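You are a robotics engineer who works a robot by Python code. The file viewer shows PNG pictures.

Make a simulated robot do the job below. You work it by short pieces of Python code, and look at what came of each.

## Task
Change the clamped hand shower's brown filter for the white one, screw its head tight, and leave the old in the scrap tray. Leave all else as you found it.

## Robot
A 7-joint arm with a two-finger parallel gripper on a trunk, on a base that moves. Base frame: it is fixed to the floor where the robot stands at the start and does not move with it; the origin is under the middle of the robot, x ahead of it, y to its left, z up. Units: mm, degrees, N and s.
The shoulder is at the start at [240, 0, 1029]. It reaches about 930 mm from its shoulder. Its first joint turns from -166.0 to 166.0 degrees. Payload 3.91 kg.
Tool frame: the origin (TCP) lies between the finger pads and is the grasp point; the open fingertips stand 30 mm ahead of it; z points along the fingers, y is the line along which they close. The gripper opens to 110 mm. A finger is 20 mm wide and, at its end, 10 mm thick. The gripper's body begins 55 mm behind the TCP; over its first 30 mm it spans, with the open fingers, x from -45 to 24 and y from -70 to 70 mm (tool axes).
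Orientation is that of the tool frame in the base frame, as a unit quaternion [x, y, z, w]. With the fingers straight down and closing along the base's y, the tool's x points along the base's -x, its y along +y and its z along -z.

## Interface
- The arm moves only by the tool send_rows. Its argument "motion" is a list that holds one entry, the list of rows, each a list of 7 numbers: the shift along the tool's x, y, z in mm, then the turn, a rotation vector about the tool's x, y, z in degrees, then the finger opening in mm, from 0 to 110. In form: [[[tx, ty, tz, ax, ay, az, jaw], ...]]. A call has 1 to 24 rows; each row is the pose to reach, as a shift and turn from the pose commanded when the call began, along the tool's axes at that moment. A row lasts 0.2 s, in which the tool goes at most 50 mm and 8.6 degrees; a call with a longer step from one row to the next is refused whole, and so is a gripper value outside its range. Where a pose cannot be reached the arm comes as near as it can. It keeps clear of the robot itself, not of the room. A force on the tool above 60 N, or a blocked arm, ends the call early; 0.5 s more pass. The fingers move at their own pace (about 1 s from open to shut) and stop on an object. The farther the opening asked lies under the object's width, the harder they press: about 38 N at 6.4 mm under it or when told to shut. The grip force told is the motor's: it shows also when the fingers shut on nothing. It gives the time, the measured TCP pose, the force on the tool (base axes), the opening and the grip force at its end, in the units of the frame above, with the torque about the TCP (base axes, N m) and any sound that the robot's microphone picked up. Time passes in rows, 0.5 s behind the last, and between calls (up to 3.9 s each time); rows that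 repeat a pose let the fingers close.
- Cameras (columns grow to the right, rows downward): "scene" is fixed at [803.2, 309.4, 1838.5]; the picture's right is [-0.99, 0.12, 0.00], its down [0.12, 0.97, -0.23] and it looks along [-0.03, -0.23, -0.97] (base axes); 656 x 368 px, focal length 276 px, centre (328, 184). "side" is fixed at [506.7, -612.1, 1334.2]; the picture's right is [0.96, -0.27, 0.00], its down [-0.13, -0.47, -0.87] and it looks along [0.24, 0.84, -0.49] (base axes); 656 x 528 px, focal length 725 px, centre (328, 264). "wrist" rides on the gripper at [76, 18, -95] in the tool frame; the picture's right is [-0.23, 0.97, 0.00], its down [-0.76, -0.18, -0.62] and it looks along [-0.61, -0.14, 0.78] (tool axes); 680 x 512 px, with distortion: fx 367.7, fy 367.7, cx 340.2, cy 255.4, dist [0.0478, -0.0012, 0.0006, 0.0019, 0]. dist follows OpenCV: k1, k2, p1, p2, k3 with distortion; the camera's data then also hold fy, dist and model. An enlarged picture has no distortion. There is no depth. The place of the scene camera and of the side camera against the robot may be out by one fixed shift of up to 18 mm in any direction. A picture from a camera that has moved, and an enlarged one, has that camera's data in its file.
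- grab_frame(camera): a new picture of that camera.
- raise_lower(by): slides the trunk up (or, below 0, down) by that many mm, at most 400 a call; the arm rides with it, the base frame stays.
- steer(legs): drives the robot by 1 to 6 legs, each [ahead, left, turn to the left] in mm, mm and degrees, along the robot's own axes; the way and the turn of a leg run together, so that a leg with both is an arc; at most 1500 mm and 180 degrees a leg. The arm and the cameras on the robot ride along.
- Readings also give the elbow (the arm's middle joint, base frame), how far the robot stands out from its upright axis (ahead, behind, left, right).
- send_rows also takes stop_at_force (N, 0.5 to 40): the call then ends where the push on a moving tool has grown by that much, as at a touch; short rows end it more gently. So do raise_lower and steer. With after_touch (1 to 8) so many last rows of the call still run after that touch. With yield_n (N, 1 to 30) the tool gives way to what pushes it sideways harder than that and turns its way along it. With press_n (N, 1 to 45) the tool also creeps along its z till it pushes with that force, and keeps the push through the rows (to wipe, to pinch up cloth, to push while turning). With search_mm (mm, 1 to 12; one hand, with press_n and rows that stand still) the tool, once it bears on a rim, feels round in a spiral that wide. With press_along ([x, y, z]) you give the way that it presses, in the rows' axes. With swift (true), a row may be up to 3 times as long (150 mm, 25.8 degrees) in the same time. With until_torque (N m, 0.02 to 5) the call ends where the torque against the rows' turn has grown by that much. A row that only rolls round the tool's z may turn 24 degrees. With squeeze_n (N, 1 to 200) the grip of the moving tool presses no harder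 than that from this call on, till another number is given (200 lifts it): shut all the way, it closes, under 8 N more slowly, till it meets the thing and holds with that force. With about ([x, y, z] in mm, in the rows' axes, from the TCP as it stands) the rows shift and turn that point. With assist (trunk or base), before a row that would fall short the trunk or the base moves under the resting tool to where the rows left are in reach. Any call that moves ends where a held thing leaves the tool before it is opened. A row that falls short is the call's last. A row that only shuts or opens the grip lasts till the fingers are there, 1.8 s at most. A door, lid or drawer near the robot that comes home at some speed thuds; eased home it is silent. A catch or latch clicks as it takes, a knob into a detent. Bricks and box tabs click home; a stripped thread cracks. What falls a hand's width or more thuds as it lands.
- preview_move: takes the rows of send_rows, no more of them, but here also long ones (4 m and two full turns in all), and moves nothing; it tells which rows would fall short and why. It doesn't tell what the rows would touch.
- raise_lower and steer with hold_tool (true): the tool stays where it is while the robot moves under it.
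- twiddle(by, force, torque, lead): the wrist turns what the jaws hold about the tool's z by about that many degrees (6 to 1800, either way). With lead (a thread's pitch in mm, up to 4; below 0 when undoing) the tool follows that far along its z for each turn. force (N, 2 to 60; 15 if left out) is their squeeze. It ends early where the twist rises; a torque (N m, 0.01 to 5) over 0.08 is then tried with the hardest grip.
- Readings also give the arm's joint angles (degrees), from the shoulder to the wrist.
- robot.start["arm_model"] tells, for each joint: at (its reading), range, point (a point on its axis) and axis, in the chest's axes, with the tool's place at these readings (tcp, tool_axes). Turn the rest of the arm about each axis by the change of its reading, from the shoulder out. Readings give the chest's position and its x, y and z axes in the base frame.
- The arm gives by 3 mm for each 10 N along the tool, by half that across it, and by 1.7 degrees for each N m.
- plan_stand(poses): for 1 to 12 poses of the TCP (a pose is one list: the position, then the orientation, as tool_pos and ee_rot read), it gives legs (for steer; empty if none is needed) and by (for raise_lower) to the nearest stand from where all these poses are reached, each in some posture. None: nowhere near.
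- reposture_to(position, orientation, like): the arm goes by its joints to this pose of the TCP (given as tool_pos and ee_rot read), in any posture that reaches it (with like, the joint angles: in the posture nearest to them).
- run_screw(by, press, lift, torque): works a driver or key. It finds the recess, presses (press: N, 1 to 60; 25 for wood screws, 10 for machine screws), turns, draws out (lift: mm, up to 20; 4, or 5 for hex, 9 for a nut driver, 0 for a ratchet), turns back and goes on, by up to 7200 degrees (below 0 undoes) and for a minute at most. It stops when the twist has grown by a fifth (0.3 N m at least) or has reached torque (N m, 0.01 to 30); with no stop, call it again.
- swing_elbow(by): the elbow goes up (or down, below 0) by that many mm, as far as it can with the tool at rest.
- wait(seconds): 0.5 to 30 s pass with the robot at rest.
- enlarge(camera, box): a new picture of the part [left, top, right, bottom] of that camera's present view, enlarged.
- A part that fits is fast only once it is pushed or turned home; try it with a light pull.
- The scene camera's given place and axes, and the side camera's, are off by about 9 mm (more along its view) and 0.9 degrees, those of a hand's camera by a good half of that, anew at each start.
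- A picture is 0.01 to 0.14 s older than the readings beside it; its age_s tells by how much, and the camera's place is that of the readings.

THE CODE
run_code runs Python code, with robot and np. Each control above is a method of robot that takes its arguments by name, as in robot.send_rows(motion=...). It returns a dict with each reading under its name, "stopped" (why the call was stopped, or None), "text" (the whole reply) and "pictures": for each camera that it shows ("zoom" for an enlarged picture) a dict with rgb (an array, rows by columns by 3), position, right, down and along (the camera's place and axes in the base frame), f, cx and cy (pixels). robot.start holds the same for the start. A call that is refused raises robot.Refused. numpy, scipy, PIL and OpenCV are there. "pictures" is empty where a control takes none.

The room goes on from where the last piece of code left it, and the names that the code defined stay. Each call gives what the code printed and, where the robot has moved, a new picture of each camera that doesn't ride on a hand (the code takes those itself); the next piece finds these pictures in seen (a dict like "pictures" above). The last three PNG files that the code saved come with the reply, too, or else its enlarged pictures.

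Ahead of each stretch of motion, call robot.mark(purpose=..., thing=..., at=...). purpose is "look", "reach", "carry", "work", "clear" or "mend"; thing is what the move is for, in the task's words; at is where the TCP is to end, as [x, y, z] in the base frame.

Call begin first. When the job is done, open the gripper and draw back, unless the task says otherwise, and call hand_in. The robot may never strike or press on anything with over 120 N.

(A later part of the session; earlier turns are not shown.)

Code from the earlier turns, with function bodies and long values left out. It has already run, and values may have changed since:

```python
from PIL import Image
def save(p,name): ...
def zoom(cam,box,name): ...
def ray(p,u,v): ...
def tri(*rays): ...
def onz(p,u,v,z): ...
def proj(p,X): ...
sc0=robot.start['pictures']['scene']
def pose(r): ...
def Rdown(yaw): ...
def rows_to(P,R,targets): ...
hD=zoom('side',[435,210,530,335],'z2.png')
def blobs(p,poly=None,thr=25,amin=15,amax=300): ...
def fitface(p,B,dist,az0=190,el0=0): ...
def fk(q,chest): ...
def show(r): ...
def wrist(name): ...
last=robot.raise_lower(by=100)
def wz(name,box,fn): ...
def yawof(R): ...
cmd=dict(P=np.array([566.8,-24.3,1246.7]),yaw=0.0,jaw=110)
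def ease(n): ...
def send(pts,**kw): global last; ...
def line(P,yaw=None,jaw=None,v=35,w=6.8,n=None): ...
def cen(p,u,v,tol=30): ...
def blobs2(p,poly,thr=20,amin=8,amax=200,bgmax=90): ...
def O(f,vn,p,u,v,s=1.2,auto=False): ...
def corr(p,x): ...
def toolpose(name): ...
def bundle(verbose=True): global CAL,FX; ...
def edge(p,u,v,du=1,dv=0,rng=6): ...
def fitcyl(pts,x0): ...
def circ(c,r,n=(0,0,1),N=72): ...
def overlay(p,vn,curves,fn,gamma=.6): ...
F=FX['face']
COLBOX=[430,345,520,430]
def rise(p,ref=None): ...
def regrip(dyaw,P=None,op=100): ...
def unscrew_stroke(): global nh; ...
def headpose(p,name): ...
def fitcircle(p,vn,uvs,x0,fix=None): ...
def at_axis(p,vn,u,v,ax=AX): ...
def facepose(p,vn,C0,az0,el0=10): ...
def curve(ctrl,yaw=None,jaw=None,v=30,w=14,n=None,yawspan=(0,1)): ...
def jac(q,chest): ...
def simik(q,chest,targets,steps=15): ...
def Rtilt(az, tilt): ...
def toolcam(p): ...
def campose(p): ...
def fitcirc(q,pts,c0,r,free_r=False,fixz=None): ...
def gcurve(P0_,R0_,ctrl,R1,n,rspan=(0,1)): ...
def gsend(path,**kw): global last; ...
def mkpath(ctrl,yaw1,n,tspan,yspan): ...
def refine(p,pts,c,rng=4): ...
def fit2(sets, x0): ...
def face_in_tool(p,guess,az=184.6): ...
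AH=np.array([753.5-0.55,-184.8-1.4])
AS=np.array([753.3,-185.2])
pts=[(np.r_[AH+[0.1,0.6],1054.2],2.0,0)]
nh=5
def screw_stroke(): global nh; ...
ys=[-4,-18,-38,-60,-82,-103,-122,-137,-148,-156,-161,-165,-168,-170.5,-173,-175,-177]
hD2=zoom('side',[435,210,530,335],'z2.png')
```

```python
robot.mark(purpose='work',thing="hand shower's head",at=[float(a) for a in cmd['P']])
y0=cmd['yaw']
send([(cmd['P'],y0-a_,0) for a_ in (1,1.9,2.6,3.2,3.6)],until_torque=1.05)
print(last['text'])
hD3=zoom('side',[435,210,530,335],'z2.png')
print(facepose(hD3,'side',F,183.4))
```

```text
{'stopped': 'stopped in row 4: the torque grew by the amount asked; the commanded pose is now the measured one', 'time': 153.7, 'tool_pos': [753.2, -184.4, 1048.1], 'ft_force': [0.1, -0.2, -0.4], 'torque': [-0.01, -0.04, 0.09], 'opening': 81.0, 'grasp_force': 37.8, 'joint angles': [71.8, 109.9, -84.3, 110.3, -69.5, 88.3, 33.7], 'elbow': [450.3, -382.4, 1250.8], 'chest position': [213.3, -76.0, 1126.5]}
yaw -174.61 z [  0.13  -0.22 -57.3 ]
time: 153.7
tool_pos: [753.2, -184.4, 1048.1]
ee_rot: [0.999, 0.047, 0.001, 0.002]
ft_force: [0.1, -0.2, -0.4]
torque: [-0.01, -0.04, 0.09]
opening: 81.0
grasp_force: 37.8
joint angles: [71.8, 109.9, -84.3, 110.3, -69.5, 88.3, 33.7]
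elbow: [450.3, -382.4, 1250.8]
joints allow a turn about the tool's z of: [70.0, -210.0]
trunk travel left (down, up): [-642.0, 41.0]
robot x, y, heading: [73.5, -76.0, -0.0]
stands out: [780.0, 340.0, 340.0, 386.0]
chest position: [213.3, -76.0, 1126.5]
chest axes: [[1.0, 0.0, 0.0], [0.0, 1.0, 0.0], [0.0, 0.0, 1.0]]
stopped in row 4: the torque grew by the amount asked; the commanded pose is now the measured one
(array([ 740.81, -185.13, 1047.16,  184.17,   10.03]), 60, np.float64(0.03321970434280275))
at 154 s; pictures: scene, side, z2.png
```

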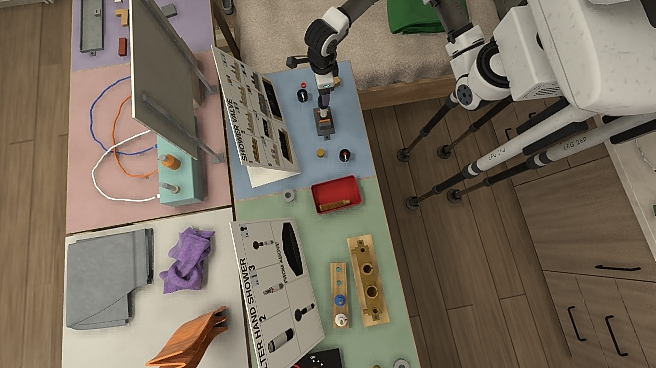

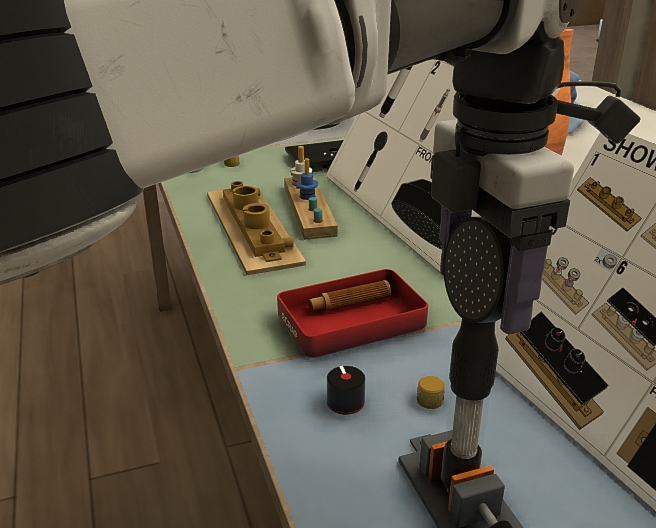

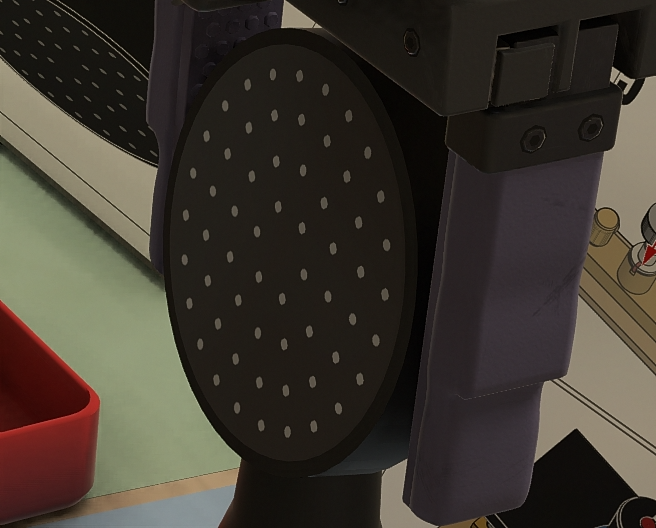

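```python
robot.mark(purpose='clear',thing="hand shower's head",at=[670,-170,1185])
P_=cmd['P'].copy()
pts=[(P_,cmd['yaw'],108)]+curve([[P_[0],P_[1],1100],[P_[0],P_[1],1180],[670,-170,1185]],jaw=108,v=22)
send(pts)
print(last['text'])
f1=zoom('side',[380,200,600,528],'z1.png')
f2_=zoom('scene',[270,50,400,225],'z2.png')
hD4=robot.enlarge(camera='side',box=[435,210,530,335])['pictures']['zoom']; print(facepose(hD4,'side',F,183.4))
sc1=robot.grab_frame(camera='scene')['pictures']['scene']
Image.fromarray(np.hstack([np.asarray(sc0['rgb'])[30:368,200:430],np.asarray(sc1['rgb'])[30:368,200:430]]).astype(np.uint8)).resize((920,676),Image.LANCZOS).save('z3.png')
```

```text
{'stopped': None, 'time': 156.5, 'tool_pos': [667.9, -170.7, 1186.0], 'ft_force': [-0.9, 0.7, 0.2], 'torque': [0.03, -0.03, -0.02], 'opening': 108.0, 'grasp_force': 0.1, 'joint angles': [80.2, 113.8, -61.5, 113.9, -56.1, 103.6, 38.6], 'elbow': [399.6, -388.1, 1282.3], 'chest position': [213.1, -76.0, 1126.4]}
yaw -174.61 z [  0.24  -0.22 -57.3 ]
time: 156.5
tool_pos: [667.9, -170.7, 1186.0]
ee_rot: [0.999, 0.047, 0.002, 0.002]
ft_force: [-0.9, 0.7, 0.2]
torque: [0.03, -0.03, -0.02]
opening: 108.0
grasp_force: 0.1
joint angles: [80.2, 113.8, -61.5, 113.9, -56.1, 103.6, 38.6]
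elbow: [399.6, -388.1, 1282.3]
joints allow a turn about the tool's z of: [0.0, -210.0]
trunk travel left (down, up): [-642.0, 41.0]
robot x, y, heading: [73.4, -76.0, -0.0]
stands out: [696.0, 340.0, 340.0, 388.0]
chest position: [213.1, -76.0, 1126.4]
chest axes: [[1.0, 0.0, 0.0002], [0.0, 1.0, 0.0], [-0.0002, 0.0, 1.0]]
(array([ 740.81, -185.14, 1047.16,  184.18,   10.03]), 60, np.float64(0.03350075493355422))
at 156 s; pictures: scene, side, z1.png, z2.png, z3.png
```

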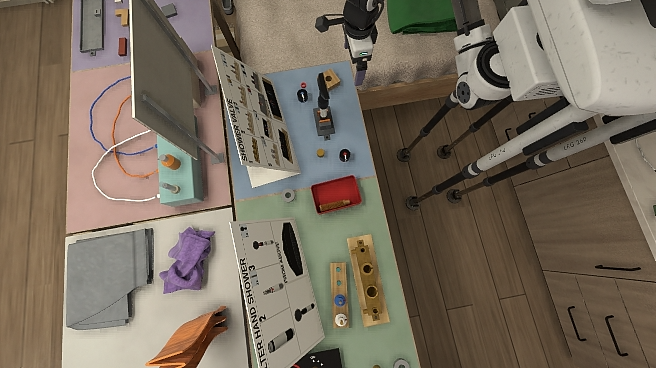

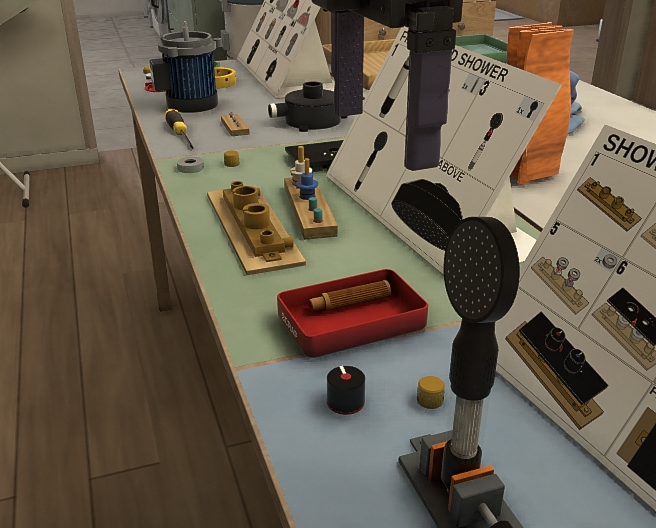

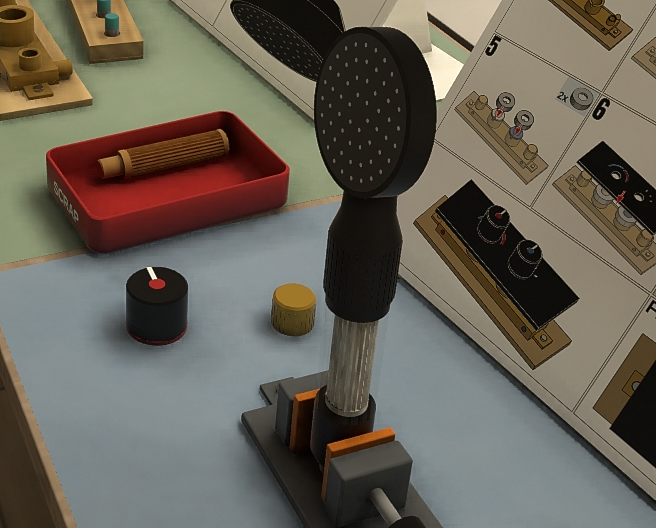

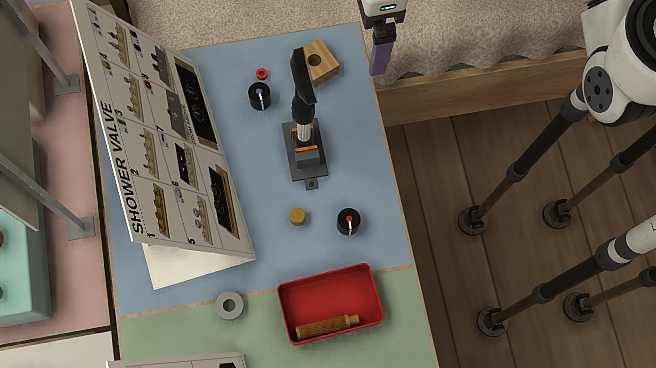

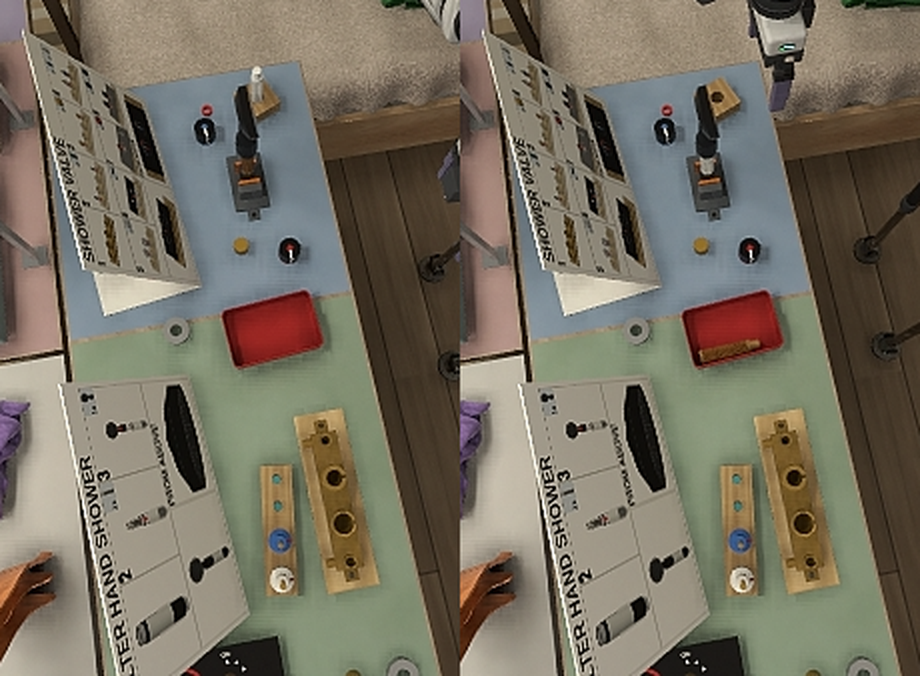

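Request:
hand_in()

```text
Handed in.
```

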